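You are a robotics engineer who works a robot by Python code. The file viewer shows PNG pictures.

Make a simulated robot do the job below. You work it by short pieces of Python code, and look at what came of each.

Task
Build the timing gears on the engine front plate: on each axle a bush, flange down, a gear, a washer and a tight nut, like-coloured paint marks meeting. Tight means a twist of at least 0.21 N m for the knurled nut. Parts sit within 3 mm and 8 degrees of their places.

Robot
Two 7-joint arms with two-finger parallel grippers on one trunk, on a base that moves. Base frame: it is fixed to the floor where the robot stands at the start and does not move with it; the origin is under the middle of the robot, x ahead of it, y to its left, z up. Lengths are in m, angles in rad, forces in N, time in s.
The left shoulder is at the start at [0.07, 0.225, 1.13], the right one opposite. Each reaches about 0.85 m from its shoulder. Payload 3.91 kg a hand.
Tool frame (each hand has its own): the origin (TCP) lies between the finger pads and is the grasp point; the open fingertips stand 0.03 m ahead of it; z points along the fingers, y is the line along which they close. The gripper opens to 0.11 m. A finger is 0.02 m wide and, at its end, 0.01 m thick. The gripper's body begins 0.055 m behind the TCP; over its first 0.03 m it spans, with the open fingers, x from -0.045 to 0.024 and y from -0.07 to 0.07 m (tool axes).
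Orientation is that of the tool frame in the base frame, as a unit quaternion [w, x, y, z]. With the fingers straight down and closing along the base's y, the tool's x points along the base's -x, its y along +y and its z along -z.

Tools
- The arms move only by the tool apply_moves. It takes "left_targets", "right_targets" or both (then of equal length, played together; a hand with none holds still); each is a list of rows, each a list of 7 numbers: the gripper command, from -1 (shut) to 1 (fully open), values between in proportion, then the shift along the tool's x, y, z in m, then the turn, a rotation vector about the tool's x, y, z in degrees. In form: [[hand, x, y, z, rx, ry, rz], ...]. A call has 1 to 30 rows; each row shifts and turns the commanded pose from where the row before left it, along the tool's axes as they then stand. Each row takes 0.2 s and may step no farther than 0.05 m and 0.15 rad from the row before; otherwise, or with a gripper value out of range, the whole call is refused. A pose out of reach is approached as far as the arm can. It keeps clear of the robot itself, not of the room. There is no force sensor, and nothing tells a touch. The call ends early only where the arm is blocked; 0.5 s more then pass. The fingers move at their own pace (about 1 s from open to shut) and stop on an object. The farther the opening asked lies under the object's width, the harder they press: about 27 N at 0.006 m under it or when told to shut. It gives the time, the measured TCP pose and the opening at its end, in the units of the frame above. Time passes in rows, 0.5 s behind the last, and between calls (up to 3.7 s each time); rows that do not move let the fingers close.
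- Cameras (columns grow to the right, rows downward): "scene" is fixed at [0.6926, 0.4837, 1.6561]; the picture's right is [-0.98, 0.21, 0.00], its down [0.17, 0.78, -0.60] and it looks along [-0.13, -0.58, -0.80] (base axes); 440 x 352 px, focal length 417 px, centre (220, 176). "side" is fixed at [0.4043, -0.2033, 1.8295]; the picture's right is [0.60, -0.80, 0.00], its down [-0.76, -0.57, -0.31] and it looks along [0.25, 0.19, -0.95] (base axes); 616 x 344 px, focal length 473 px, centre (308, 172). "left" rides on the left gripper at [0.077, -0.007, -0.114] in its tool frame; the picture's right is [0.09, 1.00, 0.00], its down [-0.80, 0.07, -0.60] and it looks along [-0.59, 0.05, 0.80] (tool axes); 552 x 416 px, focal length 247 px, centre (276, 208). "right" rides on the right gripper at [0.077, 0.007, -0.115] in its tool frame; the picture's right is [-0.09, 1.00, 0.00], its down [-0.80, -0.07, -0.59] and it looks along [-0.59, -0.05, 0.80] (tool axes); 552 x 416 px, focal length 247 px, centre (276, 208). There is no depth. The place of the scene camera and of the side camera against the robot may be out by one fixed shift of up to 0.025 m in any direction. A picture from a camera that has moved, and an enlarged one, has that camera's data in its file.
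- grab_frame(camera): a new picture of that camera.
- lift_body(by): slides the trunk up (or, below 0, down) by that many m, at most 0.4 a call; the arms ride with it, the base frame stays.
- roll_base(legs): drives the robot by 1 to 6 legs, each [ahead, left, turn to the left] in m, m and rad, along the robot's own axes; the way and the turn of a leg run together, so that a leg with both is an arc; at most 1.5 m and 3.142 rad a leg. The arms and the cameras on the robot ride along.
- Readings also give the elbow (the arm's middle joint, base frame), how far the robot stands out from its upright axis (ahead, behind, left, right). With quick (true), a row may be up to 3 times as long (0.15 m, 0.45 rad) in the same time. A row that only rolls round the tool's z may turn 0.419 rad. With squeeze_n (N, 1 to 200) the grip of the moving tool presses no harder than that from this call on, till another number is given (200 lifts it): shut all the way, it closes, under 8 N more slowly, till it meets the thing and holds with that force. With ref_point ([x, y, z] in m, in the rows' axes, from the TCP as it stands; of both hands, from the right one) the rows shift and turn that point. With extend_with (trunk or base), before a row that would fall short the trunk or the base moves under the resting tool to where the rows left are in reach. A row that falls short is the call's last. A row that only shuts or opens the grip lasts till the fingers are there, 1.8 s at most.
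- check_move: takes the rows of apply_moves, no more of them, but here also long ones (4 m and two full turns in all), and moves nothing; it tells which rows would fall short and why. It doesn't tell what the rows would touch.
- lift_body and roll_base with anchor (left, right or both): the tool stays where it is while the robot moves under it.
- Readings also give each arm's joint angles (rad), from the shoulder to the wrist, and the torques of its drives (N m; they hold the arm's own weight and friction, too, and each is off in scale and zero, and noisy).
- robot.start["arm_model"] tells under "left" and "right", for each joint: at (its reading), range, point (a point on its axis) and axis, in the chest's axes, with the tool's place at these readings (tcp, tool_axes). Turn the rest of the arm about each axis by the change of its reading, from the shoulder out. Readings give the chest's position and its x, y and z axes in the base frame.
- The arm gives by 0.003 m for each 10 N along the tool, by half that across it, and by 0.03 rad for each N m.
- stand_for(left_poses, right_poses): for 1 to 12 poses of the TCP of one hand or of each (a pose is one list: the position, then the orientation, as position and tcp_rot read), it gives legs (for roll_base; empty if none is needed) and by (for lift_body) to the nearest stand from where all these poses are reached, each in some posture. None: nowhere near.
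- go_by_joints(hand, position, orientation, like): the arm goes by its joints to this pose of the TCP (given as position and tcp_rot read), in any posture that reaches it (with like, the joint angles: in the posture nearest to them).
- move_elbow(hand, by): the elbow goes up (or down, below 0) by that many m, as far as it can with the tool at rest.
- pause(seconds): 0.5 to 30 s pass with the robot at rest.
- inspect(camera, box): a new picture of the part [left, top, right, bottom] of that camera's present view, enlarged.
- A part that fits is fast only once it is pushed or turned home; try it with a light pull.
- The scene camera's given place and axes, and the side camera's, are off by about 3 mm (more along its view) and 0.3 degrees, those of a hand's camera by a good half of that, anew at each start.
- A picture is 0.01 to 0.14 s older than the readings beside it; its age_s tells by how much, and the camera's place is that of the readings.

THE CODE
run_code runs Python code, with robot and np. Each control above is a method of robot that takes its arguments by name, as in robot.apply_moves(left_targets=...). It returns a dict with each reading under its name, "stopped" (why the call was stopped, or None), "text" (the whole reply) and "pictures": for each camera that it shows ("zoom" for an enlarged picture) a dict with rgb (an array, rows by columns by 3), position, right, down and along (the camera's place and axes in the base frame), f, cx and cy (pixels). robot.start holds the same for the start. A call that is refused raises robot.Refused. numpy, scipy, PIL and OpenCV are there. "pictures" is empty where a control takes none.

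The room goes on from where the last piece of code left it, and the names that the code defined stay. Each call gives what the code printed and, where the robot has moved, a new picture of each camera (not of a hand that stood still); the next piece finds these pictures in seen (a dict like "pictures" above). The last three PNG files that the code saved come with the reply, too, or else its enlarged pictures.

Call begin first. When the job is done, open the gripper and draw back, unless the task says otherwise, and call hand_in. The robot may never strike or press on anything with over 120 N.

Request:
begin()

```text
The code runs in /workdir/runs/start0.
clock: 0.0
left_position: [0.4928, 0.1397, 1.0479]
left_tcp_rot: [0.0, 0.0, 1.0, 0.001]
left_gripper_width: 0.1101
left_joint angles: [2.325, 0.469, -2.03, 1.637, -1.461, 0.649, 2.618]
left_joint torques: [16.07, -0.44, 6.94, -4.84, 0.0, 0.03, -0.05]
left_elbow: [0.2782, 0.3446, 1.312]
right_position: [0.3813, -0.2276, 1.1129]
right_tcp_rot: [0.0, 0.0, 1.0, 0.0]
right_gripper_width: 0.1101
right_joint angles: [-0.145, 2.496, 0.672, 2.061, -1.312, 0.956, 2.601]
right_joint torques: [8.07, 2.35, 4.58, -5.63, -0.02, 0.05, -0.13]
right_elbow: [0.1225, -0.3953, 1.3731]
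trunk travel left (down, up): [-0.625, 0.315]
robot x, y, heading: [-0.0005, -0.0013, 0.001]
stands out: [0.544, 0.265, 0.421, 0.474]
chest position: [0.0034, -0.0001, 1.1298]
chest axes: [[1.0, 0.0, -0.0035], [0.0, 1.0, 0.0004], [0.0035, -0.0004, 1.0]]
at 0 s; pictures: scene, right, left, side
```

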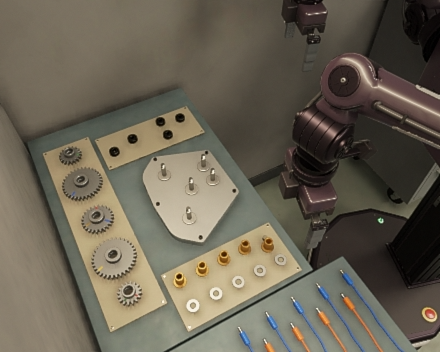

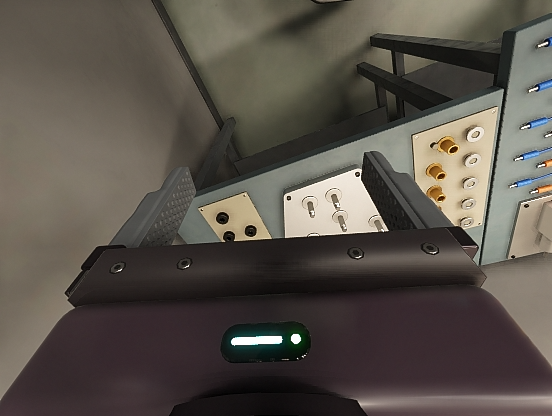

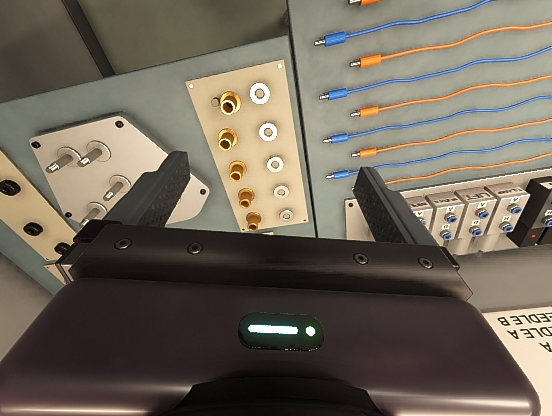

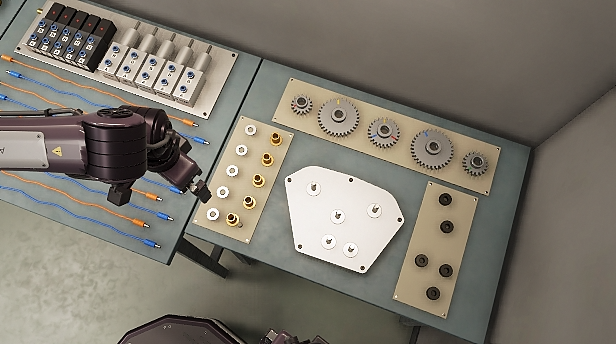

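```python
import json
from PIL import Image
print(robot.start.keys())
print(robot.start["arm_model"])
for k,v in robot.start["pictures"].items():
    print(k,{a:b for a,b in v.items() if a!='rgb'})
def save(p,name):
    Image.fromarray(np.asarray(p['rgb']).astype(np.uint8)).save(name)
r=robot.inspect(camera="side",box=[280,70,400,160]); print(r['text']); z1=r['pictures']['zoom']; save(z1,'z1.png')
r=robot.inspect(camera="side",box=[390,110,510,200]); z2=r['pictures']['zoom']; save(z2,'z2.png')
r=robot.inspect(camera="side",box=[270,160,420,280]); z3=r['pictures']['zoom']; save(z3,'z3.png')
print({a:b for a,b in z3.items() if a!='rgb'}, z3['rgb'].shape)
```

```text
dict_keys(['stopped', 'text', 'clock', 'left_position', 'left_tcp_rot', 'left_gripper_width', 'left_joint angles', 'left_joint torques', 'left_elbow', 'right_position', 'right_tcp_rot', 'right_gripper_width', 'right_joint angles', 'right_joint torques', 'right_elbow', 'trunk travel left (down, up)', 'robot x, y, heading', 'stands out', 'chest position', 'chest axes', 'pictures', 'arm_model'])
{'left': {'at': [2.32513, 0.46984, -2.02999, 1.63729, -1.46136, 0.64909, 2.61764], 'range': [[-1.15192, 2.96706], [-0.40143, 2.56563], [-2.56563, 2.56563], [0.03491, 2.51327], [-1.46608, 1.46608], [-2.00713, 2.00713], [-3.00197, 3.00197]], 'point': [[0.066, 0.1554, 0.0004], [0.066, 0.2254, 0.0003], [0.1243, 0.2662, 0.0555], [0.2722, 0.3454, 0.1833], [0.4442, 0.1175, 0.1717], [0.4838, 0.1401, 0.1122], [0.4841, 0.1401, 0.0572]], 'axis': [[0.0, -1.0, 0.0004], [-0.6874, 0.0003, 0.7263], [-0.6476, -0.453, -0.6127], [0.4704, 0.3949, -0.7892], [-0.686, -0.3989, -0.6085], [-0.5003, 0.8658, -0.0035], [-0.0062, 0.0004, 1.0]], 'slides': [False, False, False, False, False, False, False], 'tcp': [0.485, 0.1401, -0.0778], 'tool_axes':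 [[-1.0, 0.0, -0.0062], [0.0, 1.0, -0.0004], [0.0062, -0.0004, -1.0]]}, 'right': {'at': [-0.14416, 2.49547, 0.67125, 2.06141, -1.31319, 0.95661, 2.60089], 'range': [[-1.15192, 2.96706], [-0.40143, 2.56563], [-2.56563, 2.56563], [0.03491, 2.51327], [-1.46608, 1.46608], [-2.00713, 2.00713], [-3.00197, 3.00197]], 'point': [[0.066, -0.1546, 0.0005], [0.066, -0.2246, 0.0005], [0.0761, -0.2787, 0.0717], [0.1161, -0.3951, 0.243], [0.319, -0.1954, 0.2187], [0.3718, -0.227, 0.1759], [0.3721, -0.227, 0.1209]], 'axis': [[0.0, -1.0, 0.0004], [-0.9901, 0.0001, 0.1402], [0.1119, -0.6017, 0.7908], [-0.5497, 0.6255, 0.5537], [0.4888, -0.2967, 0.8204], [0.5151, 0.8572, 0.0032], [0.0064, -0.0001, -1.0]], 'slides': [False, False, False, False, False, False, False], 'tcp': [0.373, -0.227, -0.0141], 'tool_axes': [[-1.0, 0.0004, -0.0064], [0.0004, 1.0, -0.0001], [0.0064, -0.0001, -1.0]]}}
scene {'position': array([0.6926, 0.4837, 1.6561]), 'right': array([-0.977 ,  0.2131,  0.    ]), 'down': array([ 0.1712,  0.7848, -0.5956]), 'along': array([-0.1269, -0.5819, -0.8033]), 'f': 417.2, 'cx': 220.0, 'cy': 176.0, 'age_s': 0.103}
right {'position': array([ 0.3044, -0.2213,  1.2258]), 'right': array([ 8.760e-02,  9.962e-01, -2.000e-04]), 'down': array([ 0.8012, -0.0704,  0.5942]), 'along': array([ 0.592 , -0.0522, -0.8043]), 'f': 247.2, 'cx': 276.0, 'cy': 208.0, 'age_s': 0.091}
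left {'position': array([0.4151, 0.1325, 1.1629]), 'right': array([-0.0893,  0.996 ,  0.0016]), 'down': array([0.8017, 0.0708, 0.5935]), 'along': array([ 0.5911,  0.0543, -0.8048]), 'f': 247.2, 'cx': 276.0, 'cy': 208.0, 'age_s': 0.113}
side {'position': array([ 0.4043, -0.2033,  1.8295]), 'right': array([ 0.5978, -0.8017,  0.    ]), 'down': array([-0.7615, -0.5678, -0.3125]), 'along': array([ 0.2505,  0.1868, -0.9499]), 'f': 472.6, 'cx': 308.0, 'cy': 172.0, 'age_s': 0.085}
3.82 times; it has an f, cx and cy of its own
{'position': array([ 0.4043, -0.2033,  1.8295]), 'right': array([ 0.5978, -0.8017,  0.    ]), 'down': array([-0.7615, -0.5678, -0.3125]), 'along': array([ 0.2505,  0.1868, -0.9499]), 'f': 1354.7, 'cx': 201.9, 'cy': 34.4, 'age_s': 0.085} (344, 616, 3)
at 0 s; pictures: z1.png, z2.png, z3.png
```

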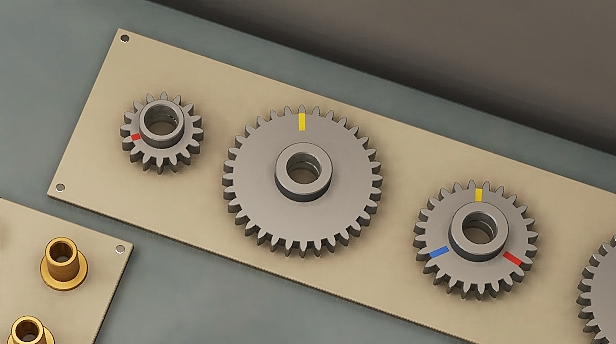

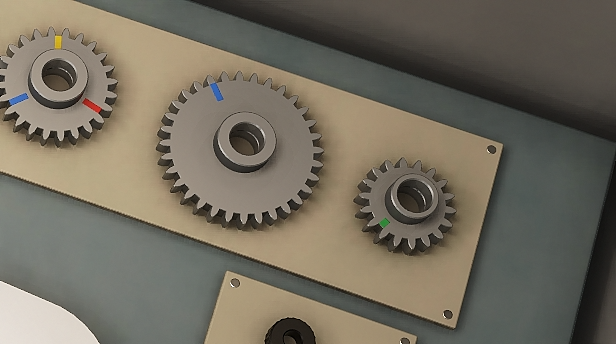

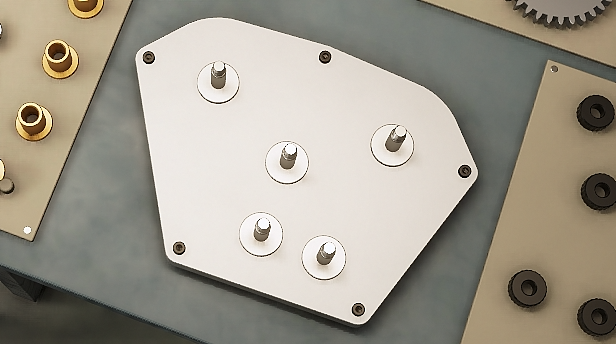

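```python
r=robot.inspect(camera="side",box=[185,110,305,250]); z1=r['pictures']['zoom']; save(z1,'z1.png')
r=robot.inspect(camera="side",box=[280,88,340,125]); z2=r['pictures']['zoom']; save(z2,'z2.png')
r=robot.inspect(camera="scene",box=[40,130,160,320]); z3=r['pictures']['zoom']; save(z3,'z3.png')
```

```text
at 0 s; pictures: z1.png, z2.png, z3.png
```

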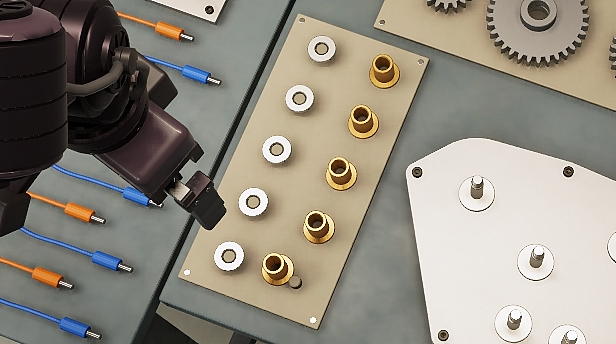

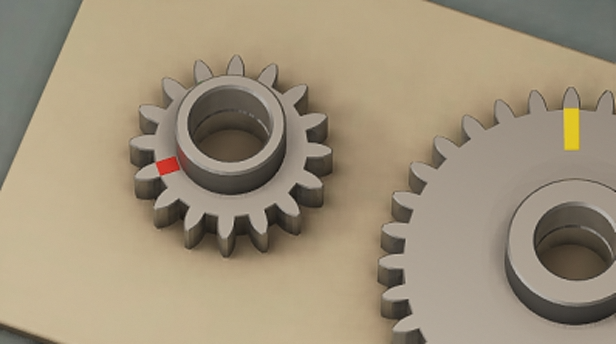

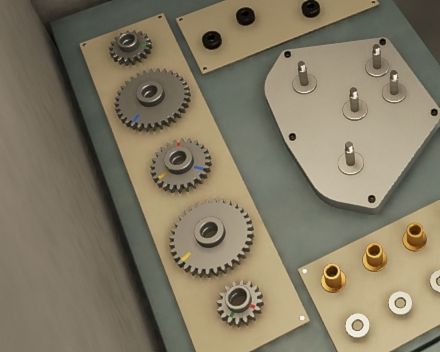

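```python
r=robot.inspect(camera="left",box=[190,60,310,240]); z1=r['pictures']['zoom']; save(z1,'z1.png')
r=robot.inspect(camera="left",box=[20,110,150,230]); z2=r['pictures']['zoom']; save(z2,'z2.png')
r=robot.inspect(camera="scene",box=[90,100,250,250]); z3=r['pictures']['zoom']; save(z3,'z3.png')
```

```text
at 0 s; pictures: z1.png, z2.png, z3.png
```

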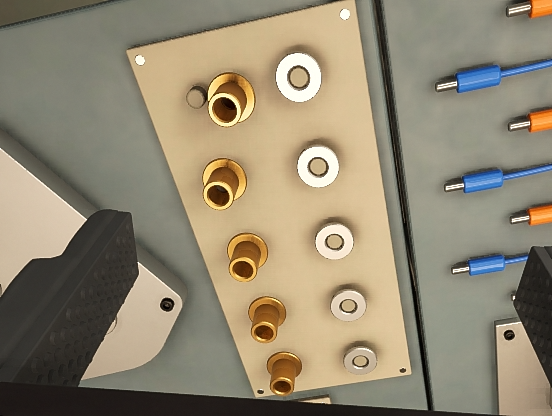

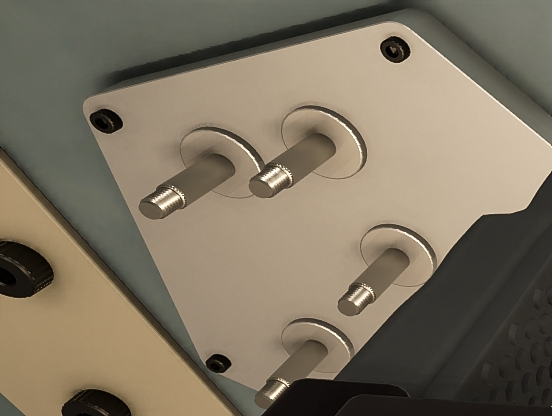

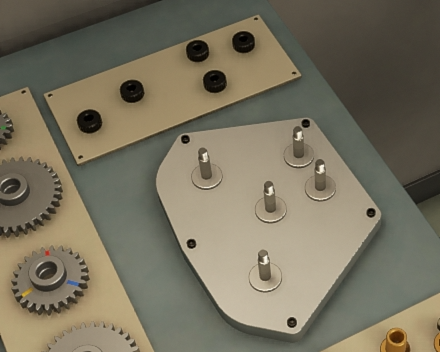

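```python
from scipy.spatial.transform import Rotation as Rot
import cv2
def ray(p,u,v):
    d=np.array(p['along'])+np.array(p['right'])*(u-p['cx'])/p['f']+np.array(p['down'])*(v-p['cy'])/p['f']
    return np.array(p['position'],float),d/np.linalg.norm(d)
def tri(obs):
    A=np.zeros((3,3));b=np.zeros(3);rs=[]
    for p,u,v in obs:
        o,d=ray(p,u,v);M=np.eye(3)-np.outer(d,d);A+=M;b+=M@o;rs.append((o,M))
    x=np.linalg.solve(A,b)
    return x,[float(np.linalg.norm(M@(x-o))) for o,M in rs]
def onz(p,u,v,z):
    o,d=ray(p,u,v);return o+d*(z-o[2])/d[2]
def proj(p,X):
    X=np.asarray(X,float)-np.array(p['position'])
    z=X@np.array(p['along'])
    return np.stack([p['cx']+p['f']*(X@np.array(p['right']))/z,p['cy']+p['f']*(X@np.array(p['down']))/z],-1)
np.set_printoptions(precision=4,suppress=True)
pa=robot.inspect(camera="side",box=[270,160,420,280])['pictures']['zoom']
pb=z3; pl=z2
S=dict(C=(288,162),A=(218,82),B=(392,146),D=(261,234),E=(324,258))
SC=dict(C=(271,209),A=(265,277),B=(207,176),D=(320,188),E=(299,154))
for k in S:
    print(k,tri([(pa,*S[k]),(pb,*SC[k])]))
L=dict(C=(398,255),B=(317,346),D=(324,142),E=(223,162))
for k in L:
    print(k,tri([(pa,*S[k]),(pl,*L[k])]))
r=robot.inspect(camera="scene",box=[105,270,155,315]); save(r['pictures']['zoom'],'z1.png')
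r=robot.inspect(camera="scene",box=[45,135,95,175]); save(r['pictures']['zoom'],'z2.png')
r=robot.inspect(camera="side",box=[445,145,505,182]); save(r['pictures']['zoom'],'z3.png')
```

```text
C (array([ 0.6341, -0.1163,  0.7932]), [0.0004307467779866809, 0.0004307467779867672])
A (array([ 0.6542, -0.034 ,  0.7934]), [0.0010219045319686667, 0.0010219045319685115])
B (array([ 0.6943, -0.1745,  0.7929]), [0.0013850304786786195, 0.0013850304786786876])
D (array([ 0.5765, -0.1327,  0.7924]), [0.0010292933190650232, 0.001029293319065047])
E (array([ 0.59  , -0.1822,  0.7943]), [0.0010974348678806224, 0.0010974348678806185])
C (array([ 0.6405, -0.1118,  0.8042]), [0.010376839429881126, 0.010376839429880809])
B (array([ 0.6992, -0.1686,  0.8053]), [0.010937745646834087, 0.010937745646834147])
D (array([ 0.584 , -0.1287,  0.8025]), [0.010884529117010537, 0.010884529117010761])
E (array([ 0.5981, -0.1777,  0.8017]), [0.01106106366568768, 0.011061063665687886])
at 0 s; pictures: z1.png, z2.png, z3.png
```

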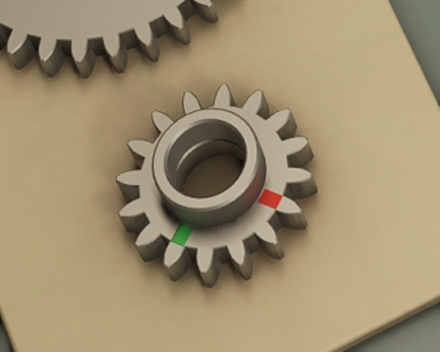

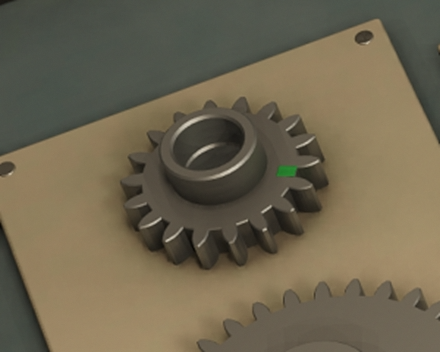

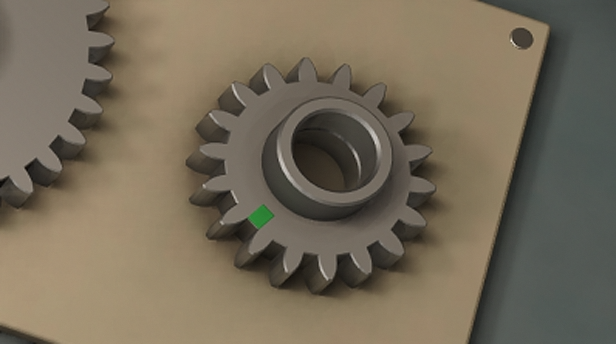

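```python
P=robot.start['pictures']; ps=P['side']; pc=P['scene']
for n,(u,v) in dict(tFL=(183,232),tFR=(484,341),tBR=(531,147),tBL=(263,59),t2FR=(168,265)).items():
    print(n,onz(ps,u,v,0.775))
for n,(u,v) in dict(g16=(301,105),gY=(338,117),gI=(383,133),gB=(432,148),g18=(475,165)).items():
    print(n,onz(ps,u,v,0.79))
for n,(u,v) in dict(n1=(445,200),n2=(447,227),n3=(421,261),n4=(446,271),n5=(432,294)).items():
    print(n,onz(ps,u,v,0.79))
for n,(u,v) in dict(b1=(276,140),b2=(267,160),b3=(258,181),b4=(249,202),b5=(233,220),w1=(250,130),w2=(241,150),w3=(232,171),w4=(223,192),w5=(213,214)).items():
    print(n,onz(ps,u,v,0.78))
print(robot.start['text'])
```

```text
tFL [0.3997 0.1449 0.775 ]
tFR [ 0.6038 -0.516   0.775 ]
tBR [ 1.0515 -0.3857  0.775 ]
tBL [0.8569 0.2773 0.775 ]
t2FR [0.3246 0.1226 0.775 ]
g16 [0.8056 0.1171 0.79  ]
gY [0.8334 0.0265 0.79  ]
gI [ 0.8635 -0.0836  0.79  ]
gB [ 0.9007 -0.1974  0.79  ]
g18 [ 0.9245 -0.3002  0.79  ]
n1 [ 0.8108 -0.2884  0.79  ]
n2 [ 0.7602 -0.3246  0.79  ]
n3 [ 0.662  -0.3185  0.79  ]
n4 [ 0.6762 -0.3735  0.79  ]
n5 [ 0.6169 -0.3749  0.79  ]
b1 [0.6999 0.1126 0.78  ]
b2 [0.6472 0.0984 0.78  ]
b3 [0.594  0.0831 0.78  ]
b4 [0.5423 0.0682 0.78  ]
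b5 [0.488  0.0708 0.78  ]
w1 [0.6829 0.1787 0.78  ]
w2 [0.6301 0.1635 0.78  ]
w3 [0.5768 0.1471 0.78  ]
w4 [0.525  0.1312 0.78  ]
w5 [0.4716 0.1161 0.78  ]
clock: 0.0
left_position: [0.4928, 0.1397, 1.0479]
left_tcp_rot: [0.0, 0.0, 1.0, 0.001]
left_gripper_width: 0.1101
left_joint angles: [2.325, 0.469, -2.03, 1.637, -1.461, 0.649, 2.618]
left_joint torques: [16.07, -0.44, 6.94, -4.84, 0.0, 0.03, -0.05]
left_elbow: [0.2782, 0.3446, 1.312]
right_position: [0.3813, -0.2276, 1.1129]
right_tcp_rot: [0.0, 0.0, 1.0, 0.0]
right_gripper_width: 0.1101
right_joint angles: [-0.145, 2.496, 0.672, 2.061, -1.312, 0.956, 2.601]
right_joint torques: [8.07, 2.35, 4.58, -5.63, -0.02, 0.05, -0.13]
right_elbow: [0.1225, -0.3953, 1.3731]
trunk travel left (down, up): [-0.625, 0.315]
robot x, y, heading: [-0.0005, -0.0013, 0.001]
stands out: [0.544, 0.265, 0.421, 0.474]
chest position: [0.0034, -0.0001, 1.1298]
chest axes: [[1.0, 0.0, -0.0035], [0.0, 1.0, 0.0004], [0.0035, -0.0004, 1.0]]
at 0 s; pictures: none, as the robot has not moved
```

```python
pr=P['right']
th=np.arctan2(0.295,0.955)
def uv(X): return np.array([X[0]*np.cos(th)+X[1]*np.sin(th),-X[0]*np.sin(th)+X[1]*np.cos(th),X[2]])
for n,(u,v) in dict(wall1=(152,0),wall2=(220,125),legR=(232,120),leg1=(372,40),leg2=(358,67),base=(330,2)).items():
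    X=onz(pr,u,v,0.0);print(n,X,uv(X))
for n,(u,v) in dict(b1=(118,343),b2=(165,316),b3=(215,322),b4=(247,343)).items():
    X=onz(ps,u,v,0.25);print(n,X,uv(X))
q=Rot.from_euler('z',th)*Rot.from_quat([0,1,0,0])
x,y,z,w=q.as_quat()
poses=[[0.9245,-0.3,0.84,w,x,y,z],[0.8056,0.117,0.84,w,x,y,z],[0.47,0.116,0.81,w,x,y,z],[0.617,-0.375,0.82,w,x,y,z],[0.58,-0.13,0.85,w,x,y,z],[0.9245,-0.3,0.92,w,x,y,z]]
print(robot.stand_for(right_poses=poses)['text'])
```

```text
wall1 [ 0.1859 -0.6844  0.    ] [-0.0244 -0.7087  0.    ]
wall2 [ 0.6746 -0.5318  0.    ] [ 0.4876 -0.7072  0.    ]
legR [ 0.6558 -0.468   0.    ] [ 0.4884 -0.6407  0.    ]
leg1 [0.3871 0.1668 0.    ] [0.4191 0.0451 0.    ]
leg2 [0.4803 0.1201 0.    ] [ 0.4944 -0.027   0.    ]
base [ 0.2511 -0.0099  0.    ] [ 0.237  -0.0836  0.    ]
b1 [0.01   0.2479 0.25  ] [0.0827 0.2339 0.25  ]
b2 [0.1588 0.1842 0.25  ] [0.2061 0.1291 0.25  ]
b3 [0.2404 0.0441 0.25  ] [ 0.2428 -0.0288  0.25  ]
b4 [ 0.2524 -0.0772  0.25  ] [ 0.2184 -0.1483  0.25  ]
legs: [[0.225, -0.15, 0.0], [0.0, 0.0, 1.047]]
by: 0.1
at 0 s; pictures: scene, side
```

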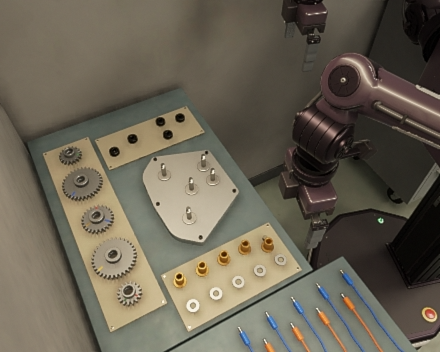

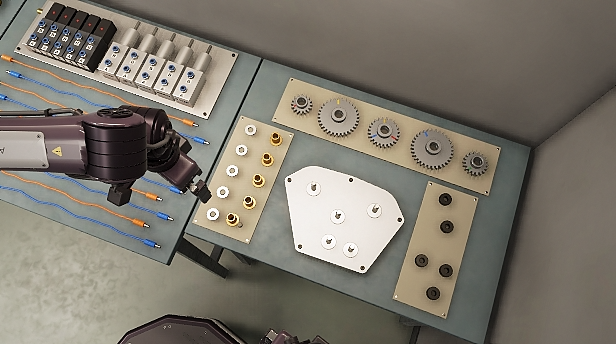

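```python
AM=robot.start['arm_model']
def fk(h,q):
    m=AM[h]; R=np.eye(3); t=np.zeros(3); pts=[];axs=[]
    for i in range(7):
        p=np.array(m['point'][i]);a=np.array(m['axis'][i]);a=a/np.linalg.norm(a)
        pts.append(R@p+t);axs.append(R@a)
        Ri=Rot.from_rotvec(a*(q[i]-m['at'][i])).as_matrix()
        t=R@(p-Ri@p)+t; R=R@Ri
    return R@np.array(m['tcp'])+t, R@np.array(m['tool_axes']).T, np.array(pts), np.array(axs)
from scipy.optimize import least_squares
def ik(h,p,Rd,q0,w=1e-3):
    rg=np.array(AM[h]['range'])
    def f(q):
        P_,R_,_,_=fk(h,q)
        return np.r_[P_-p,0.2*Rot.from_matrix(R_@Rd.T).as_rotvec(),w*(q-q0)]
    s=least_squares(f,np.clip(q0,rg[:,0]+1e-3,rg[:,1]-1e-3),bounds=(rg[:,0],rg[:,1]))
    return s.x,np.linalg.norm(s.fun[:6])
def Rdown(yaw): return Rot.from_euler('z',yaw).as_matrix()@np.diag([-1.,1,-1])
print(fk('right',np.zeros(7))[2],fk('right',np.zeros(7))[0])
q0=np.array(AM['right']['at'])
for ub,vb,hd in [(0.12,-0.08,0),(0.12,-0.15,0.3),(0.15,-0.2,0.5)]:
  for zc in (1.13,1.03):
    print('stand',ub,vb,hd,zc)
    for n,(u,v,z) in dict(g18=(0.8,-0.56,0.84),g18h=(0.8,-0.56,0.92),g16=(0.8,-0.126,0.84),w5=(0.485,-0.03,0.81),n5=(0.48,-0.54,0.82),C=(0.57,-0.3,0.85)).items():
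        Rz=Rot.from_euler('z',-hd).as_matrix()
        p=Rz@np.array([u-ub,v-vb,z-zc])
        q,e=ik('right',p,Rdown(-hd),q0)
        el=Rz.T@fk('right',q)[2][3]+[ub,vb,zc]
        print('  ',n,np.round(q,2),round(e,4),np.round(el,2))
```

```text
[[ 0.066  -0.1546  0.0005]
 [ 0.066  -0.2246  0.0005]
 [ 0.0663 -0.2247 -0.0895]
 [ 0.087  -0.2249 -0.2994]
 [ 0.0681 -0.2249 -0.5845]
 [ 0.0682 -0.2249 -0.6595]
 [ 0.0685 -0.2249 -0.7145]] [ 0.069  -0.225  -0.8495]
stand 0.12 -0.08 0 1.13
   g18 [-1.15  2.57  0.23  0.97 -0.46  0.74  2.3 ] 0.0607 [ 0.43 -0.46  1.22]
   g18h [-1.15  2.57  0.43  0.8  -0.83  0.81  2.  ] 0.0495 [ 0.43 -0.46  1.22]
   g16 [-1.15  2.57  0.89  1.59 -0.64  0.23  2.68] 0.1497 [ 0.43 -0.45  1.23]
   w5 [-1.15  2.57  0.95  2.19 -0.68  0.06  3.  ] 0.1173 [ 0.43 -0.45  1.23]
   n5 [-0.34  2.08 -0.23  1.94 -0.85  0.25  2.07] 0.0 [ 0.25 -0.57  1.26]
   C [-0.88  2.55  0.58  1.95 -0.86  0.33  2.76] 0.0 [ 0.39 -0.46  1.28]
stand 0.12 -0.08 0 1.03
   g18 [-1.15  2.57  0.51  0.75 -0.95  0.79  1.91] 0.05 [ 0.43 -0.46  1.12]
   g18h [-1.11  2.57  0.76  0.62 -1.3   0.64  1.63] 0.0593 [ 0.42 -0.46  1.13]
   g16 [-1.15  2.57  1.11  1.51 -0.88  0.28  2.62] 0.13 [ 0.43 -0.45  1.13]
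   w5 [-1.15  2.57  1.26  2.13 -0.98  0.27  3.  ] 0.0988 [ 0.43 -0.45  1.13]
   n5 [-0.04  2.22 -0.28  2.   -1.    0.46  2.06] 0.0 [ 0.21 -0.55  1.21]
   C [-0.64  2.54  0.62  1.97 -1.    0.55  2.73] 0.0 [ 0.35 -0.47  1.22]
stand 0.12 -0.15 0.3 1.13
   g18 [-1.15  2.4   0.12  0.9  -0.65  0.89  2.25] 0.0 [ 0.51 -0.48  1.2 ]
   g18h [-0.97  2.44  0.03  0.92 -0.79  0.99  2.15] 0.0 [ 0.5  -0.47  1.24]
   g16 [-1.15  2.57  0.8   1.45 -0.78  0.33  2.82] 0.083 [ 0.53 -0.42  1.22]
   w5 [-1.15  2.57  0.89  2.09 -0.69  0.12  3.  ] 0.1134 [ 0.53 -0.42  1.23]
   n5 [ 0.02  2.33 -0.92  2.24 -0.48  0.2   2.26] 0.0 [ 0.32 -0.56  1.33]
   C [-0.72  2.29  0.43  2.17 -0.94  0.21  2.94] 0.0 [ 0.45 -0.51  1.27]
stand 0.12 -0.15 0.3 1.03
   g18 [-0.93  2.47 -0.01  0.92 -0.8   1.03  2.15] 0.0 [ 0.5  -0.47  1.15]
   g18h [-0.83  2.57 -0.15  0.87 -0.82  1.22  2.12] 0.0 [ 0.49 -0.44  1.18]
   g16 [-1.15  2.57  1.07  1.34 -1.13  0.36  2.68] 0.0672 [ 0.52 -0.42  1.13]
   w5 [-1.15  2.57  1.24  1.99 -1.11  0.38  3.  ] 0.1021 [ 0.52 -0.41  1.13]
   n5 [ 0.35  2.51 -0.87  2.31 -0.76  0.45  2.21] 0.0 [ 0.24 -0.55  1.25]
   C [-0.42  2.28  0.47  2.2  -1.12  0.47  2.93] 0.0 [ 0.41 -0.53  1.21]
stand 0.15 -0.2 0.5 1.13
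   g18 [-0.64  2.04 -0.05  1.29 -0.94  0.55  2.12] 0.0 [ 0.53 -0.55  1.23]
   g18h [-0.43  2.14 -0.16  1.31 -1.06  0.66  2.06] 0.0 [ 0.51 -0.55  1.27]
   g16 [-1.15  2.57  0.75  1.4  -0.92  0.4   2.92] 0.034 [ 0.6  -0.38  1.22]
   w5 [-1.15  2.57  0.85  2.05 -0.7   0.18  3.  ] 0.1315 [ 0.6  -0.38  1.23]
   n5 [ 0.14  2.49 -1.33  2.44 -0.28  0.08  2.25] 0.0 [ 0.39 -0.55  1.36]
   C [-1.15  1.77  1.05  2.34 -1.42 -0.01  3.  ] 0.0057 [ 0.52 -0.58  1.15]
stand 0.15 -0.2 0.5 1.03
   g18 [-0.4   2.17 -0.18  1.3  -1.09  0.69  2.05] 0.0 [ 0.51 -0.54  1.18]
   g18h [-0.35  2.33 -0.24  1.24 -1.16  0.88  1.98] 0.0 [ 0.5  -0.52  1.21]
   g16 [-1.15  2.57  1.06  1.26 -1.33  0.41  2.73] 0.0204 [ 0.6  -0.38  1.13]
   w5 [-1.15  2.57  1.23  1.92 -1.2   0.47  3.  ] 0.1227 [ 0.6  -0.38  1.13]
   n5 [ 1.16  2.57 -1.22  2.49 -1.36  0.29  2.09] 0.0001 [ 0.21 -0.63  1.13]
   C [-0.34  1.9   0.57  2.38 -1.47  0.39  3.  ] 0.0123 [ 0.49 -0.59  1.13]
at 0 s; pictures: none, as the robot has not moved
```

```python
print(np.round(fk('right',np.zeros(7))[3],2)); print(np.round(fk('left',np.zeros(7))[3],2))
def fk_fast(h,q):
    m=AMn[h]; R=np.eye(3); t=np.zeros(3); pts=np.zeros((7,3));axs=np.zeros((7,3))
    for i in range(7):
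        p=m['p'][i];K=m['K'][i];d=q[i]-m['at'][i]
        pts[i]=R@p+t;axs[i]=R@m['a'][i]
        Ri=np.eye(3)+np.sin(d)*K+(1-np.cos(d))*m['K2'][i]
        t=R@(p-Ri@p)+t; R=R@Ri
    return R@m['tcp']+t,R@m['R'],pts,axs
AMn={}
for h in AM:
    m=AM[h];a=np.array(m['axis']);a/=np.linalg.norm(a,axis=1)[:,None]
    K=[np.array([[0,-x[2],x[1]],[x[2],0,-x[0]],[-x[1],x[0],0]]) for x in a]
    AMn[h]=dict(p=np.array(m['point']),a=a,K=K,K2=[k@k for k in K],at=np.array(m['at']),tcp=np.array(m['tcp']),R=np.array(m['tool_axes']).T,rg=np.array(m['range']))
def ik6(h,p,q0,zd=np.array([0,0,-1.]),w=0.004):
    # position + tool axis only, centre joints
    rg=AMn[h]['rg'][:6];mid=rg.mean(1);hw=(rg[:,1]-rg[:,0])/2
    def f(q):
        P_,R_,_,_=fk_fast(h,np.r_[q,0])
        return np.r_[P_-p,0.2*(R_[:,2]-zd),w*((q-mid)/hw)**4]
    s=least_squares(f,np.clip(q0[:6],rg[:,0]+1e-3,rg[:,1]-1e-3),bounds=(rg[:,0],rg[:,1]),max_nfev=60)
    P_,R_,pts,_=fk_fast(h,np.r_[s.x,0])
    marg=np.min(np.minimum(s.x-rg[:,0],rg[:,1]-s.x))
    yaw0=np.degrees(np.arctan2(-R_[1,0],-R_[0,0]))
    return s.x,np.linalg.norm(s.fun[:6]),marg,pts[3],yaw0
rng=np.random.default_rng(0)
import time;t0=time.time()
for p in ([0.45,-0.225,-0.28],[0.65,-0.1,-0.28],[0.4,0.0,-0.28],[0.65,-0.45,-0.28],[0.45,-0.225,-0.15],[0.65,-0.1,-0.15],[0.4,0.0,-0.15],[0.45,-0.225,-0.4],[0.4,0.0,-0.4]):
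    sols=[]
    for i in range(14):
        rg=AMn['right']['rg']
        q,e,mg,el,y0=ik6('right',np.array(p),rng.uniform(rg[:,0],rg[:,1]))
        if e<1.5e-3 and not any(np.abs(q-s).max()<0.3 for s in sols):
            sols.append(q);print(p,np.round(q,2),round(mg,2),np.round(el,2),round(y0))
print(time.time()-t0)
```

```text
[[ 0. -1.  0.]
 [-1.  0. -0.]
 [ 0. -0. -1.]
 [-0. -1.  0.]
 [-1.  0. -0.]
 [-0. -1.  0.]
 [ 0. -0. -1.]]
[[ 0. -1.  0.]
 [ 1.  0.  0.]
 [-0.  0.  1.]
 [-0. -1.  0.]
 [ 1. -0.  0.]
 [-0. -1.  0.]
 [-0.  0.  1.]]
[0.45, -0.225, -0.28] [-0.97  2.45  0.71  1.93 -1.    0.28] 0.12 [ 0.27 -0.41  0.12] 154
[0.45, -0.225, -0.28] [ 1.98  0.81 -2.16  1.9  -1.21  0.18] 0.25 [ 0.27 -0.43  0.08] 150
[0.65, -0.1, -0.28] [ 1.66 -0.29  2.35  0.45  1.29  0.71] 0.11 [ 0.36 -0.15  0.01] -103
[0.65, -0.1, -0.28] [ 0.89 -0.15 -0.24  0.94  0.33 -1.86] 0.15 [ 0.31 -0.17 -0.17] -3
[0.65, -0.1, -0.28] [ 1.71 -0.09 -2.38  0.58 -1.17  0.76] 0.18 [ 0.36 -0.18  0.03] 134
[0.65, -0.1, -0.28] [ 0.93 -0.19  0.07  0.88 -0.62 -1.86] 0.14 [ 0.31 -0.17 -0.16] 41
[0.4, 0.0, -0.28] [ 1.96  0.16 -2.05  1.84 -1.08  0.27] 0.39 [ 0.35 -0.26  0.11] -175
[0.65, -0.45, -0.28] [ 1.16  0.41  0.23  0.42 -0.82 -1.65] 0.36 [ 0.32 -0.35 -0.09] 21
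[0.65, -0.45, -0.28] [ 1.18  0.27  0.05  0.43  0.82 -1.65] 0.36 [ 0.34 -0.31 -0.09] -63
[0.45, -0.225, -0.15] [-0.66  2.45  0.75  1.94 -1.19  0.56] 0.11 [ 0.22 -0.4   0.18] 152
[0.45, -0.225, -0.15] [ 2.41  0.73 -2.29  1.93 -1.27  0.53] 0.19 [ 0.23 -0.41  0.17] 150
[0.65, -0.1, -0.15] [ 1.98 -0.14 -2.57  0.64 -1.22  1.07] 0.0 [ 0.34 -0.17  0.1 ] 134
[0.65, -0.1, -0.15] [ 1.58 -0.1   0.34  0.03 -1.44 -1.91] 0.0 [ 0.37 -0.2   0.02] 88
[0.4, 0.0, -0.15] [ 2.32  0.19 -2.01  1.88 -1.08  0.62] 0.39 [ 0.29 -0.26  0.2 ] -174
[0.45, -0.225, -0.4] [ 0.05  0.07 -0.09  1.82  0.25 -1.88] 0.13 [ 0.1  -0.24 -0.3 ] -9
[0.45, -0.225, -0.4] [ 1.53  0.8  -1.98  1.72 -1.14 -0.09] 0.32 [ 0.29 -0.43 -0.02] 142
[0.4, 0.0, -0.4] [ 0.13 -0.01 -0.69  1.75  0.28 -1.87] 0.14 [ 0.12 -0.21 -0.29] 24
[0.4, 0.0, -0.4] [ 1.57  0.15 -2.04  1.65 -1.11 -0.03] 0.36 [ 0.37 -0.25 -0.01] 175
7.2527477741241455
at 0 s; pictures: none, as the robot has not moved
```

```python
pts_=dict(g18=(0.795,-0.56,0.83),g18h=(0.795,-0.56,0.90),g16=(0.80,-0.126,0.83),g16h=(0.80,-0.126,0.90),b1=(0.70,-0.1,0.82),w1=(0.7,-0.03,0.81),w5=(0.485,-0.03,0.81),n5=(0.48,-0.54,0.82),n1=(0.69,-0.515,0.82),D=(0.51,-0.3,0.85),Dh=(0.51,-0.3,0.92),E=(0.51,-0.35,0.85),A=(0.615,-0.225,0.85))
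qA=np.array([1.96,0.3,-2.05,1.7,-1.1,0.3])
for ub,vb,hd,zc in [(0.13,-0.08,0,1.08),(0.15,-0.1,0,1.08),(0.15,-0.1,0,1.13),(0.12,-0.1,0.25,1.1),(0.1,-0.15,0.5,1.1)]:
    print('stand',ub,vb,hd,zc)
    for n,(u,v,z) in pts_.items():
        Rz=Rot.from_euler('z',-hd).as_matrix()
        p=Rz@np.array([u-ub,v-vb,z-zc])
        q,e,mg,el,y0=ik6('right',p,qA)
        el=Rz.T@el+[ub,vb,zc]
        print('  ',n,np.round(q,2),round(e,4),round(mg,2),np.round(el,2),round(y0+np.degrees(hd)))
```

```text
stand 0.13 -0.08 0 1.08
   g18 [ 1.66  0.41 -2.57  0.31 -1.13  0.9 ] 0.0261 0.0 [ 0.48 -0.41  1.09] 97
   g18h [ 1.8   0.41 -2.57  0.34 -1.27  0.89] 0.0317 0.0 [ 0.47 -0.41  1.13] 91
   g16 [ 1.72 -0.26 -2.57  0.43 -1.08  0.97] 0.0111 0.0 [ 0.48 -0.22  1.11] 142
   g16h [ 1.87 -0.25 -2.57  0.5  -1.14  1.05] 0.0143 0.0 [ 0.48 -0.22  1.15] 140
   b1 [ 1.88 -0.   -2.16  1.11 -1.16  0.54] 0.0001 0.3 [ 0.49 -0.29  1.16] 155
   w1 [ 1.81 -0.24 -2.2   0.85 -1.18  0.62] 0.0003 0.16 [ 0.48 -0.22  1.14] 155
   w5 [ 2.    0.02 -1.99  1.87 -1.06  0.3 ] 0.0 0.41 [ 0.47 -0.29  1.2 ] -165
   n5 [-0.09  2.1  -0.31  2.01 -0.99  0.31] 0.0 0.47 [ 0.23 -0.57  1.22] 117
   n1 [ 1.91  0.81 -2.25  1.1  -1.29  0.4 ] 0.0001 0.17 [ 0.4  -0.51  1.14] 105
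   D [ 2.23  0.92 -2.21  2.21 -1.26  0.25] 0.0001 0.2 [ 0.36 -0.53  1.19] 159
   Dh [ 2.48  0.88 -2.26  2.21 -1.3   0.48] 0.0001 0.16 [ 0.33 -0.53  1.23] 159
   E [ 2.28  1.07 -2.27  2.19 -1.34  0.22] 0.0001 0.13 [ 0.32 -0.56  1.17] 149
   A [ 2.09  0.51 -2.17  1.76 -1.17  0.38] 0.0 0.3 [ 0.44 -0.44  1.21] 158
stand 0.15 -0.1 0 1.08
   g18 [ 1.68  0.39 -2.57  0.34 -1.21  0.91] 0.0112 0.0 [ 0.5  -0.43  1.1 ] 95
   g18h [ 1.82  0.4  -2.57  0.38 -1.35  0.9 ] 0.0172 0.0 [ 0.49 -0.43  1.14] 90
   g16 [ 1.75 -0.29 -2.57  0.48 -1.09  0.98] 0.0035 0.0 [ 0.5  -0.23  1.11] 145
   g16h [ 1.89 -0.28 -2.57  0.54 -1.15  1.07] 0.0067 0.0 [ 0.49 -0.23  1.16] 143
   b1 [ 1.89 -0.01 -2.14  1.18 -1.15  0.51] 0.0001 0.31 [ 0.5  -0.3   1.17] 159
   w1 [ 1.82 -0.25 -2.16  0.92 -1.18  0.58] 0.0003 0.15 [ 0.5  -0.23  1.14] 159
   w5 [ 2.   -0.05 -1.96  1.87 -1.06  0.3 ] 0.0 0.35 [ 0.49 -0.29  1.2 ] -161
   n5 [ 0.02  2.1  -0.38  2.12 -1.    0.28] 0.0 0.4 [ 0.23 -0.59  1.23] 120
   n1 [ 1.96  0.88 -2.24  1.27 -1.29  0.34] 0.0001 0.17 [ 0.41 -0.55  1.15] 111
   D [ 2.22  0.88 -2.19  2.28 -1.25  0.25] 0.0001 0.22 [ 0.38 -0.55  1.2 ] 165
   Dh [ 2.48  0.86 -2.2   2.29 -1.29  0.49] 0.0001 0.18 [ 0.35 -0.54  1.24] 165
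   E [ 2.28  1.06 -2.25  2.28 -1.33  0.22] 0.0001 0.14 [ 0.35 -0.58  1.18] 155
   A [ 2.1   0.49 -2.15  1.83 -1.15  0.37] 0.0 0.31 [ 0.46 -0.45  1.21] 164
stand 0.15 -0.1 0 1.13
   g18 [ 1.58  0.39 -2.57  0.31 -1.09  0.91] 0.0099 0.0 [ 0.5  -0.43  1.12] 100
   g18h [ 1.72  0.4  -2.57  0.35 -1.26  0.91] 0.0124 0.0 [ 0.5  -0.43  1.16] 94
   g16 [ 1.63 -0.3  -2.57  0.42 -1.04  0.92] 0.0044 0.0 [ 0.5  -0.23  1.13] 145
   g16h [ 1.79 -0.29 -2.57  0.5  -1.1   1.01] 0.0039 0.0 [ 0.5  -0.23  1.18] 144
   b1 [ 1.76 -0.01 -2.11  1.12 -1.15  0.4 ] 0.0001 0.31 [ 0.51 -0.3   1.18] 157
   w1 [ 1.68 -0.26 -2.13  0.83 -1.19  0.47] 0.0003 0.14 [ 0.5  -0.23  1.15] 156
   w5 [ 1.83 -0.06 -1.99  1.81 -1.09  0.16] 0.0001 0.34 [ 0.51 -0.29  1.2 ] -164
   n5 [-0.14  2.01 -0.35  2.07 -0.93  0.16] 0.0 0.44 [ 0.25 -0.6   1.25] 119
   n1 [ 1.79  0.89 -2.14  1.23 -1.25  0.26] 0.0001 0.22 [ 0.41 -0.55  1.17] 110
   D [ 2.02  0.89 -2.16  2.25 -1.23  0.08] 0.0001 0.24 [ 0.4  -0.55  1.21] 164
   Dh [ 2.3   0.88 -2.19  2.29 -1.26  0.32] 0.0001 0.21 [ 0.38 -0.55  1.26] 166
   E [ 2.05  1.08 -2.19  2.24 -1.29  0.06] 0.0001 0.18 [ 0.36 -0.58  1.19] 153
   A [ 1.95  0.49 -2.12  1.79 -1.14  0.25] 0.0 0.32 [ 0.47 -0.45  1.22] 162
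stand 0.12 -0.1 0.25 1.1
   g18 [ 1.65  0.69 -2.57  0.32 -1.23  0.9 ] 0.0042 0.0 [ 0.52 -0.42  1.1 ] 91
   g18h [ 1.81  0.69 -2.57  0.34 -1.41  0.84] 0.0099 0.0 [ 0.51 -0.42  1.14] 84
   g16 [ 1.75  0.13 -2.31  0.68 -1.23  0.66] 0.0002 0.24 [ 0.53 -0.25  1.14] 139
   g16h [ 1.91  0.1  -2.43  0.74 -1.24  0.83] 0.0003 0.14 [ 0.52 -0.25  1.19] 140
   b1 [ 1.87  0.35 -2.15  1.34 -1.17  0.38] 0.0001 0.3 [ 0.53 -0.32  1.18] 161
   w1 [ 1.81  0.14 -2.15  1.14 -1.16  0.44] 0.0001 0.3 [ 0.53 -0.25  1.16] 163
   w5 [ 1.95  0.24 -2.05  1.98 -1.07  0.19] 0.0 0.39 [ 0.52 -0.29  1.2 ] -158
   n5 [ 0.54  2.16 -1.05  2.11 -0.97  0.23] 0.0 0.4 [ 0.24 -0.57  1.24] 114
   n1 [ 1.97  1.26 -2.19  1.3  -1.38  0.18] 0.0001 0.08 [ 0.41 -0.55  1.13] 105
   D [ 2.25  1.3  -2.26  2.35 -1.44  0.11] 0.0002 0.03 [ 0.39 -0.56  1.15] 161
   Dh [ 2.69  1.21 -2.47  2.37 -1.47  0.37] 0.0004 0.0 [ 0.37 -0.55  1.2 ] 162
   E [ 2.53  1.39 -2.57  2.3  -1.47  0.09] 0.0121 0.0 [ 0.36 -0.57  1.14] 152
   A [ 2.1   0.85 -2.21  1.92 -1.24  0.24] 0.0001 0.22 [ 0.47 -0.46  1.2 ] 162
stand 0.1 -0.15 0.5 1.1
   g18 [ 1.82  1.12 -2.27  0.59 -1.39  0.45] 0.0002 0.08 [ 0.52 -0.48  1.12] 88
   g18h [ 2.1   1.07 -2.57  0.62 -1.47  0.56] 0.0022 0.0 [ 0.51 -0.47  1.16] 87
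   g16 [ 1.8   0.45 -2.25  0.88 -1.25  0.52] 0.0001 0.22 [ 0.56 -0.29  1.15] 144
   g16h [ 1.97  0.41 -2.38  0.9  -1.29  0.68] 0.0002 0.18 [ 0.55 -0.28  1.2 ] 144
   b1 [ 1.89  0.61 -2.17  1.43 -1.2   0.32] 0.0001 0.26 [ 0.56 -0.34  1.17] 164
   w1 [ 1.82  0.39 -2.16  1.22 -1.18  0.38] 0.0001 0.28 [ 0.56 -0.27  1.16] 167
   w5 [ 1.95  0.42 -2.09  2.   -1.11  0.17] 0.0 0.36 [ 0.55 -0.28  1.2 ] 206
   n5 [ 0.88  2.37 -1.42  2.21 -1.    0.18] 0.0001 0.19 [ 0.24 -0.58  1.23] 114
   n1 [-0.18  2.05 -0.46  1.58 -0.91  0.46] 0.0 0.52 [ 0.43 -0.53  1.22] 124
   D [ 2.52  1.38 -2.57  2.4  -1.47  0.08] 0.0221 0.0 [ 0.45 -0.55  1.15] 172
   Dh [ 2.77  1.16 -2.57  2.44 -1.47  0.37] 0.04 0.0 [ 0.45 -0.52  1.22] 179
   E [ 2.43  1.37 -2.57  2.32 -1.47  0.03] 0.0627 0.0 [ 0.46 -0.54  1.14] 169
   A [ 2.17  1.11 -2.26  2.   -1.34  0.18] 0.0001 0.13 [ 0.5  -0.48  1.17] 166
at 0 s; pictures: none, as the robot has not moved
```

```python
st=dict(robot.start)
def upd(r):
    global st
    for k,v in r.items():
        if k not in('pictures','text'): st[k]=v
    st['text']=r['text']
    if r.get('stopped'): print('STOPPED:',r['stopped'])
    return r
def q2R(q): return Rot.from_quat([q[1],q[2],q[3],q[0]]).as_matrix()
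def R2q(R):
    x,y,z,w=Rot.from_matrix(R).as_quat();return [float(w),float(x),float(y),float(z)]
def pose(h): return np.array(st[h+'_position'],float),q2R(st[h+'_tcp_rot'])
def yawof(R): return np.arctan2(-R[1,0],-R[0,0])
def xy(u,v,z): return np.array([u*np.cos(th)-v*np.sin(th),u*np.sin(th)+v*np.cos(th),z])
q,e,mg,el,y0=ik6('right',np.array([0.42,-0.17,-0.06]),qA);print(q,e,mg,el,y0)
r=upd(robot.go_by_joints(hand='right',position=[0.42,-0.17,1.07],orientation=R2q(Rdown(np.radians(90))),like=list(map(float,np.r_[q,1.1]))))
print(r['text'])
```

```text
[ 2.6529  0.5722 -2.2534  1.9481 -1.2748  0.8037] 8.003665901016757e-05 0.19131366323165278 [ 0.1986 -0.3739  0.2253] 157.76164361055405
Traceback (most recent call last):
  File "code10", line 17, in <module>
    r=upd(robot.go_by_joints(hand='right',position=[0.42,-0.17,1.07],orientation=R2q(Rdown(np.radians(90))),like=list(map(float,np.r_[q,1.1]))))
          ~~~~~~~~~~~~~~~~~~^^^^^^^^^^^^^^^^^^^^^^^^^^^^^^^^^^^^^^^^^^^^^^^^^^^^^^^^^^^^^^^^^^^^^^^^^^^^^^^^^^^^^^^^^^^^^^^^^^^^^^^^^^^^^^^^^^^
Refused: it found no way there; nothing moved
at 0 s; pictures: scene, side
```

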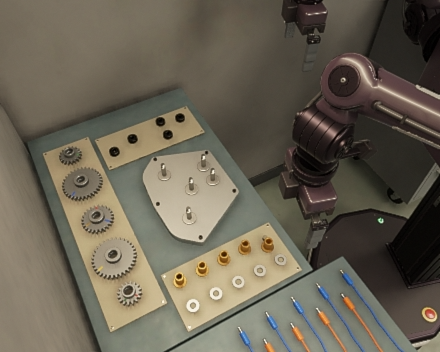

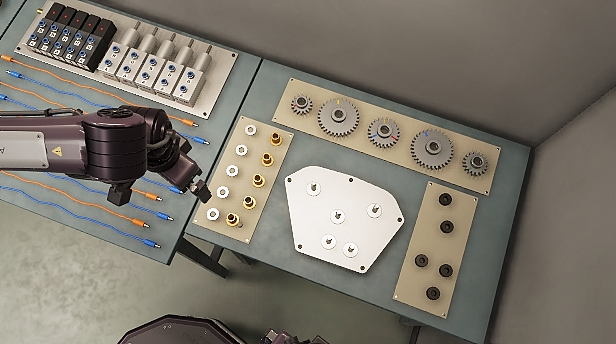

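```python
qB=np.array([-0.3,2.2,0.0,1.7,-1.0,0.4])
for ub,vb,hd,zc in [(0.08,-0.2,0.75,1.13),(0.06,-0.22,0.9,1.13),(0.05,-0.25,1.05,1.13),(0.05,-0.25,1.05,1.18)]:
    print('stand',ub,vb,hd,zc, 'shoulder',np.array([ub,vb,0])+Rot.from_euler('z',hd).as_matrix()@[0.066,-0.225,0])
    for n,(u,v,z) in pts_.items():
        Rz=Rot.from_euler('z',-hd).as_matrix()
        p=Rz@np.array([u-ub,v-vb,z-zc])
        q,e,mg,el,y0=ik6('right',p,qB)
        el=Rz.T@el+[ub,vb,zc]
        print('  ',n,np.round(q,2),round(e,4),round(mg,2),np.round(el,2),round(y0+np.degrees(hd)))
```

```text
stand 0.08 -0.2 0.75 1.13 shoulder [ 0.2817 -0.3196  0.    ]
   g18 [-0.48  1.93 -0.49  1.03 -0.79  0.75] 0.0 0.63 [ 0.52 -0.49  1.21] 120
   g18h [-0.32  2.06 -0.63  1.07 -0.85  0.84] 0.0 0.5 [ 0.51 -0.48  1.25] 119
   g16 [-1.15  2.53  0.39  1.11 -0.82  0.68] 0.0004 0.0 [ 0.57 -0.28  1.22] 165
   g16h [-1.03  2.52  0.44  1.11 -1.02  0.72] 0.0003 0.05 [ 0.56 -0.29  1.24] 158
   b1 [-1.05  2.43  0.52  1.53 -0.9   0.42] 0.0002 0.11 [ 0.56 -0.31  1.23] 176
   w1 [-1.15  2.57  0.6   1.4  -0.86  0.45] 0.0105 0.0 [ 0.56 -0.27  1.22] 181
   w5 [-1.15  2.57  0.85  2.01 -0.99  0.13] 0.0012 0.0 [ 0.56 -0.26  1.23] 210
   n5 [-0.14  2.49 -1.57  2.27  0.14  0.22] 0.0002 0.08 [ 0.44 -0.44  1.35] 135
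   n1 [ 0.31  2.04 -1.08  1.63 -0.82  0.41] 0.0 0.52 [ 0.45 -0.54  1.25] 127
   D [ 0.37  2.05 -0.7   2.49 -1.05  0.06] 0.0002 0.02 [ 0.44 -0.54  1.26] 172
   Dh [ 0.81  1.99 -0.71  2.51 -1.42  0.29] 0.0028 0.0 [ 0.42 -0.57  1.22] 172
   E [ 0.7   2.16 -1.07  2.48 -1.06  0.06] 0.0002 0.03 [ 0.39 -0.57  1.25] 159
   A [-0.43  2.1   0.06  2.08 -0.99  0.23] 0.0 0.44 [ 0.52 -0.45  1.26] 174
stand 0.06 -0.22 0.9 1.13 shoulder [ 0.2773 -0.3082  0.    ]
   g18 [-0.15  1.89 -0.91  0.98 -0.73  0.8 ] 0.0 0.68 [ 0.52 -0.47  1.21] 121
   g18h [-0.08  2.03 -0.96  1.03 -0.79  0.89] 0.0 0.54 [ 0.51 -0.46  1.25] 120
   g16 [-1.07  2.4   0.23  1.13 -0.75  0.71] 0.0002 0.08 [ 0.56 -0.27  1.22] 167
   g16h [-0.93  2.4   0.26  1.13 -0.96  0.75] 0.0002 0.17 [ 0.55 -0.28  1.25] 160
   b1 [-0.93  2.3   0.34  1.54 -0.86  0.43] 0.0001 0.22 [ 0.56 -0.31  1.24] 176
   w1 [-1.12  2.47  0.48  1.36 -0.85  0.5 ] 0.0002 0.04 [ 0.56 -0.25  1.22] 180
   w5 [-1.03  2.45  0.67  2.04 -0.93  0.15] 0.0002 0.12 [ 0.55 -0.26  1.24] 210
   n5 [-0.51  2.4  -1.67  2.21  0.58  0.19] 0.0001 0.17 [ 0.51 -0.37  1.31] 144
   n1 [ 0.51  2.11 -1.36  1.6  -0.78  0.44] 0.0 0.46 [ 0.45 -0.52  1.25] 127
   D [ 0.67  2.15 -1.04  2.48 -1.06  0.07] 0.0002 0.04 [ 0.43 -0.54  1.25] 169
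   Dh [ 0.89  2.21 -0.89  2.51 -1.32  0.31] 0.0014 0.0 [ 0.4  -0.56  1.24] 169
   E [ 0.89  2.29 -1.3   2.46 -1.07  0.07] 0.0002 0.05 [ 0.38 -0.56  1.25] 156
   A [-0.12  2.07 -0.3   2.07 -0.97  0.24] 0.0 0.44 [ 0.51 -0.45  1.27] 172
stand 0.05 -0.25 1.05 1.13 shoulder [ 0.278  -0.3047  0.    ]
   g18 [ 0.25  1.91 -1.4   1.   -0.64  0.83] 0.0 0.65 [ 0.52 -0.46  1.21] 125
   g18h [ 0.22  2.04 -1.31  1.03 -0.77  0.9 ] 0.0 0.53 [ 0.51 -0.46  1.25] 120
   g16 [-0.97  2.28  0.07  1.15 -0.71  0.72] 0.0002 0.18 [ 0.56 -0.27  1.23] 169
   g16h [-0.81  2.29  0.08  1.15 -0.93  0.76] 0.0001 0.28 [ 0.55 -0.28  1.25] 161
   b1 [-0.8   2.18  0.17  1.55 -0.86  0.43] 0.0001 0.36 [ 0.56 -0.31  1.24] 176
   w1 [-1.02  2.35  0.33  1.38 -0.8   0.52] 0.0002 0.13 [ 0.55 -0.24  1.23] 182
   w5 [-0.92  2.34  0.52  2.05 -0.9   0.15] 0.0001 0.23 [ 0.55 -0.25  1.25] 211
   n5 [-0.55  2.29 -1.82  2.2   0.73  0.17] 0.0001 0.27 [ 0.53 -0.34  1.29] 146
   n1 [ 0.56  2.2  -1.57  1.61 -0.65  0.49] 0.0 0.36 [ 0.45 -0.51  1.27] 130
   D [ 0.85  2.26 -1.26  2.48 -1.07  0.06] 0.0002 0.04 [ 0.43 -0.54  1.25] 168
   Dh [ 1.04  2.33 -1.05  2.51 -1.35  0.3 ] 0.0016 0.0 [ 0.4  -0.56  1.24] 168
   E [ 0.99  2.42 -1.44  2.46 -1.07  0.07] 0.0003 0.05 [ 0.37 -0.56  1.25] 155
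   A [ 0.17  2.08 -0.64  2.08 -0.96  0.24] 0.0 0.43 [ 0.51 -0.44  1.27] 172
stand 0.05 -0.25 1.05 1.18 shoulder [ 0.278  -0.3047  0.    ]
   g18 [ 0.08  1.82 -1.41  0.97 -0.36  0.83] 0.0 0.74 [ 0.53 -0.45  1.24] 137
   g18h [ 0.25  1.95 -1.37  1.01 -0.69  0.84] 0.0 0.62 [ 0.52 -0.46  1.27] 123
   g16 [-1.12  2.31  0.05  1.12 -0.51  0.71] 0.0002 0.04 [ 0.56 -0.25  1.25] 176
   g16h [-0.92  2.27  0.08  1.15 -0.79  0.73] 0.0001 0.23 [ 0.56 -0.27  1.28] 166
   b1 [-0.96  2.22  0.17  1.51 -0.7   0.41] 0.0001 0.19 [ 0.56 -0.28  1.27] 179
   w1 [-1.15  2.4   0.29  1.33 -0.65  0.5 ] 0.0002 0.0 [ 0.56 -0.22  1.26] 186
   w5 [-1.07  2.39  0.49  1.98 -0.78  0.08] 0.0002 0.08 [ 0.55 -0.22  1.27] 211
   n5 [-0.43  2.16 -1.77  2.13  0.59  0.08] 0.0 0.39 [ 0.53 -0.38  1.32] 146
   n1 [ 0.06  2.09 -1.51  1.58 -0.13  0.51] 0.0 0.47 [ 0.51 -0.44  1.31] 148
   D [ 0.79  2.14 -1.4   2.41 -0.94 -0.09] 0.0001 0.11 [ 0.46 -0.52  1.28] 166
   Dh [ 0.87  2.3  -1.19  2.5  -1.12  0.13] 0.0003 0.01 [ 0.41 -0.54  1.31] 168
   E [ 0.85  2.3  -1.57  2.4  -0.86 -0.06] 0.0002 0.12 [ 0.41 -0.54  1.3 ] 155
   A [ 0.04  1.98 -0.63  2.03 -0.88  0.14] 0.0 0.49 [ 0.53 -0.43  1.29] 171
at 0 s; pictures: none, as the robot has not moved
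```

```python
for n,(u,v,z) in dict(caster=(392,192,0.03),cab1=(356,152,0.1),cab2=(405,196,0.1),wallfoot=(262,183,0)).items():
    X=onz(pc,u,v,z);print(n,X,uv(X))
r=robot.inspect(camera="scene",box=[240,0,440,240]); save(r['pictures']['zoom'],'z1.png')
```

```text
caster [-0.3371 -0.4295  0.03  ] [-0.4488 -0.3109  0.03  ]
cab1 [-0.2285 -0.6445  0.1   ] [-0.4086 -0.5484  0.1   ]
cab2 [-0.3399 -0.3577  0.1   ] [-0.4303 -0.2414  0.1   ]
wallfoot [ 0.2398 -0.6307  0.    ] [ 0.0429 -0.6734  0.    ]
at 0 s; pictures: z1.png
```

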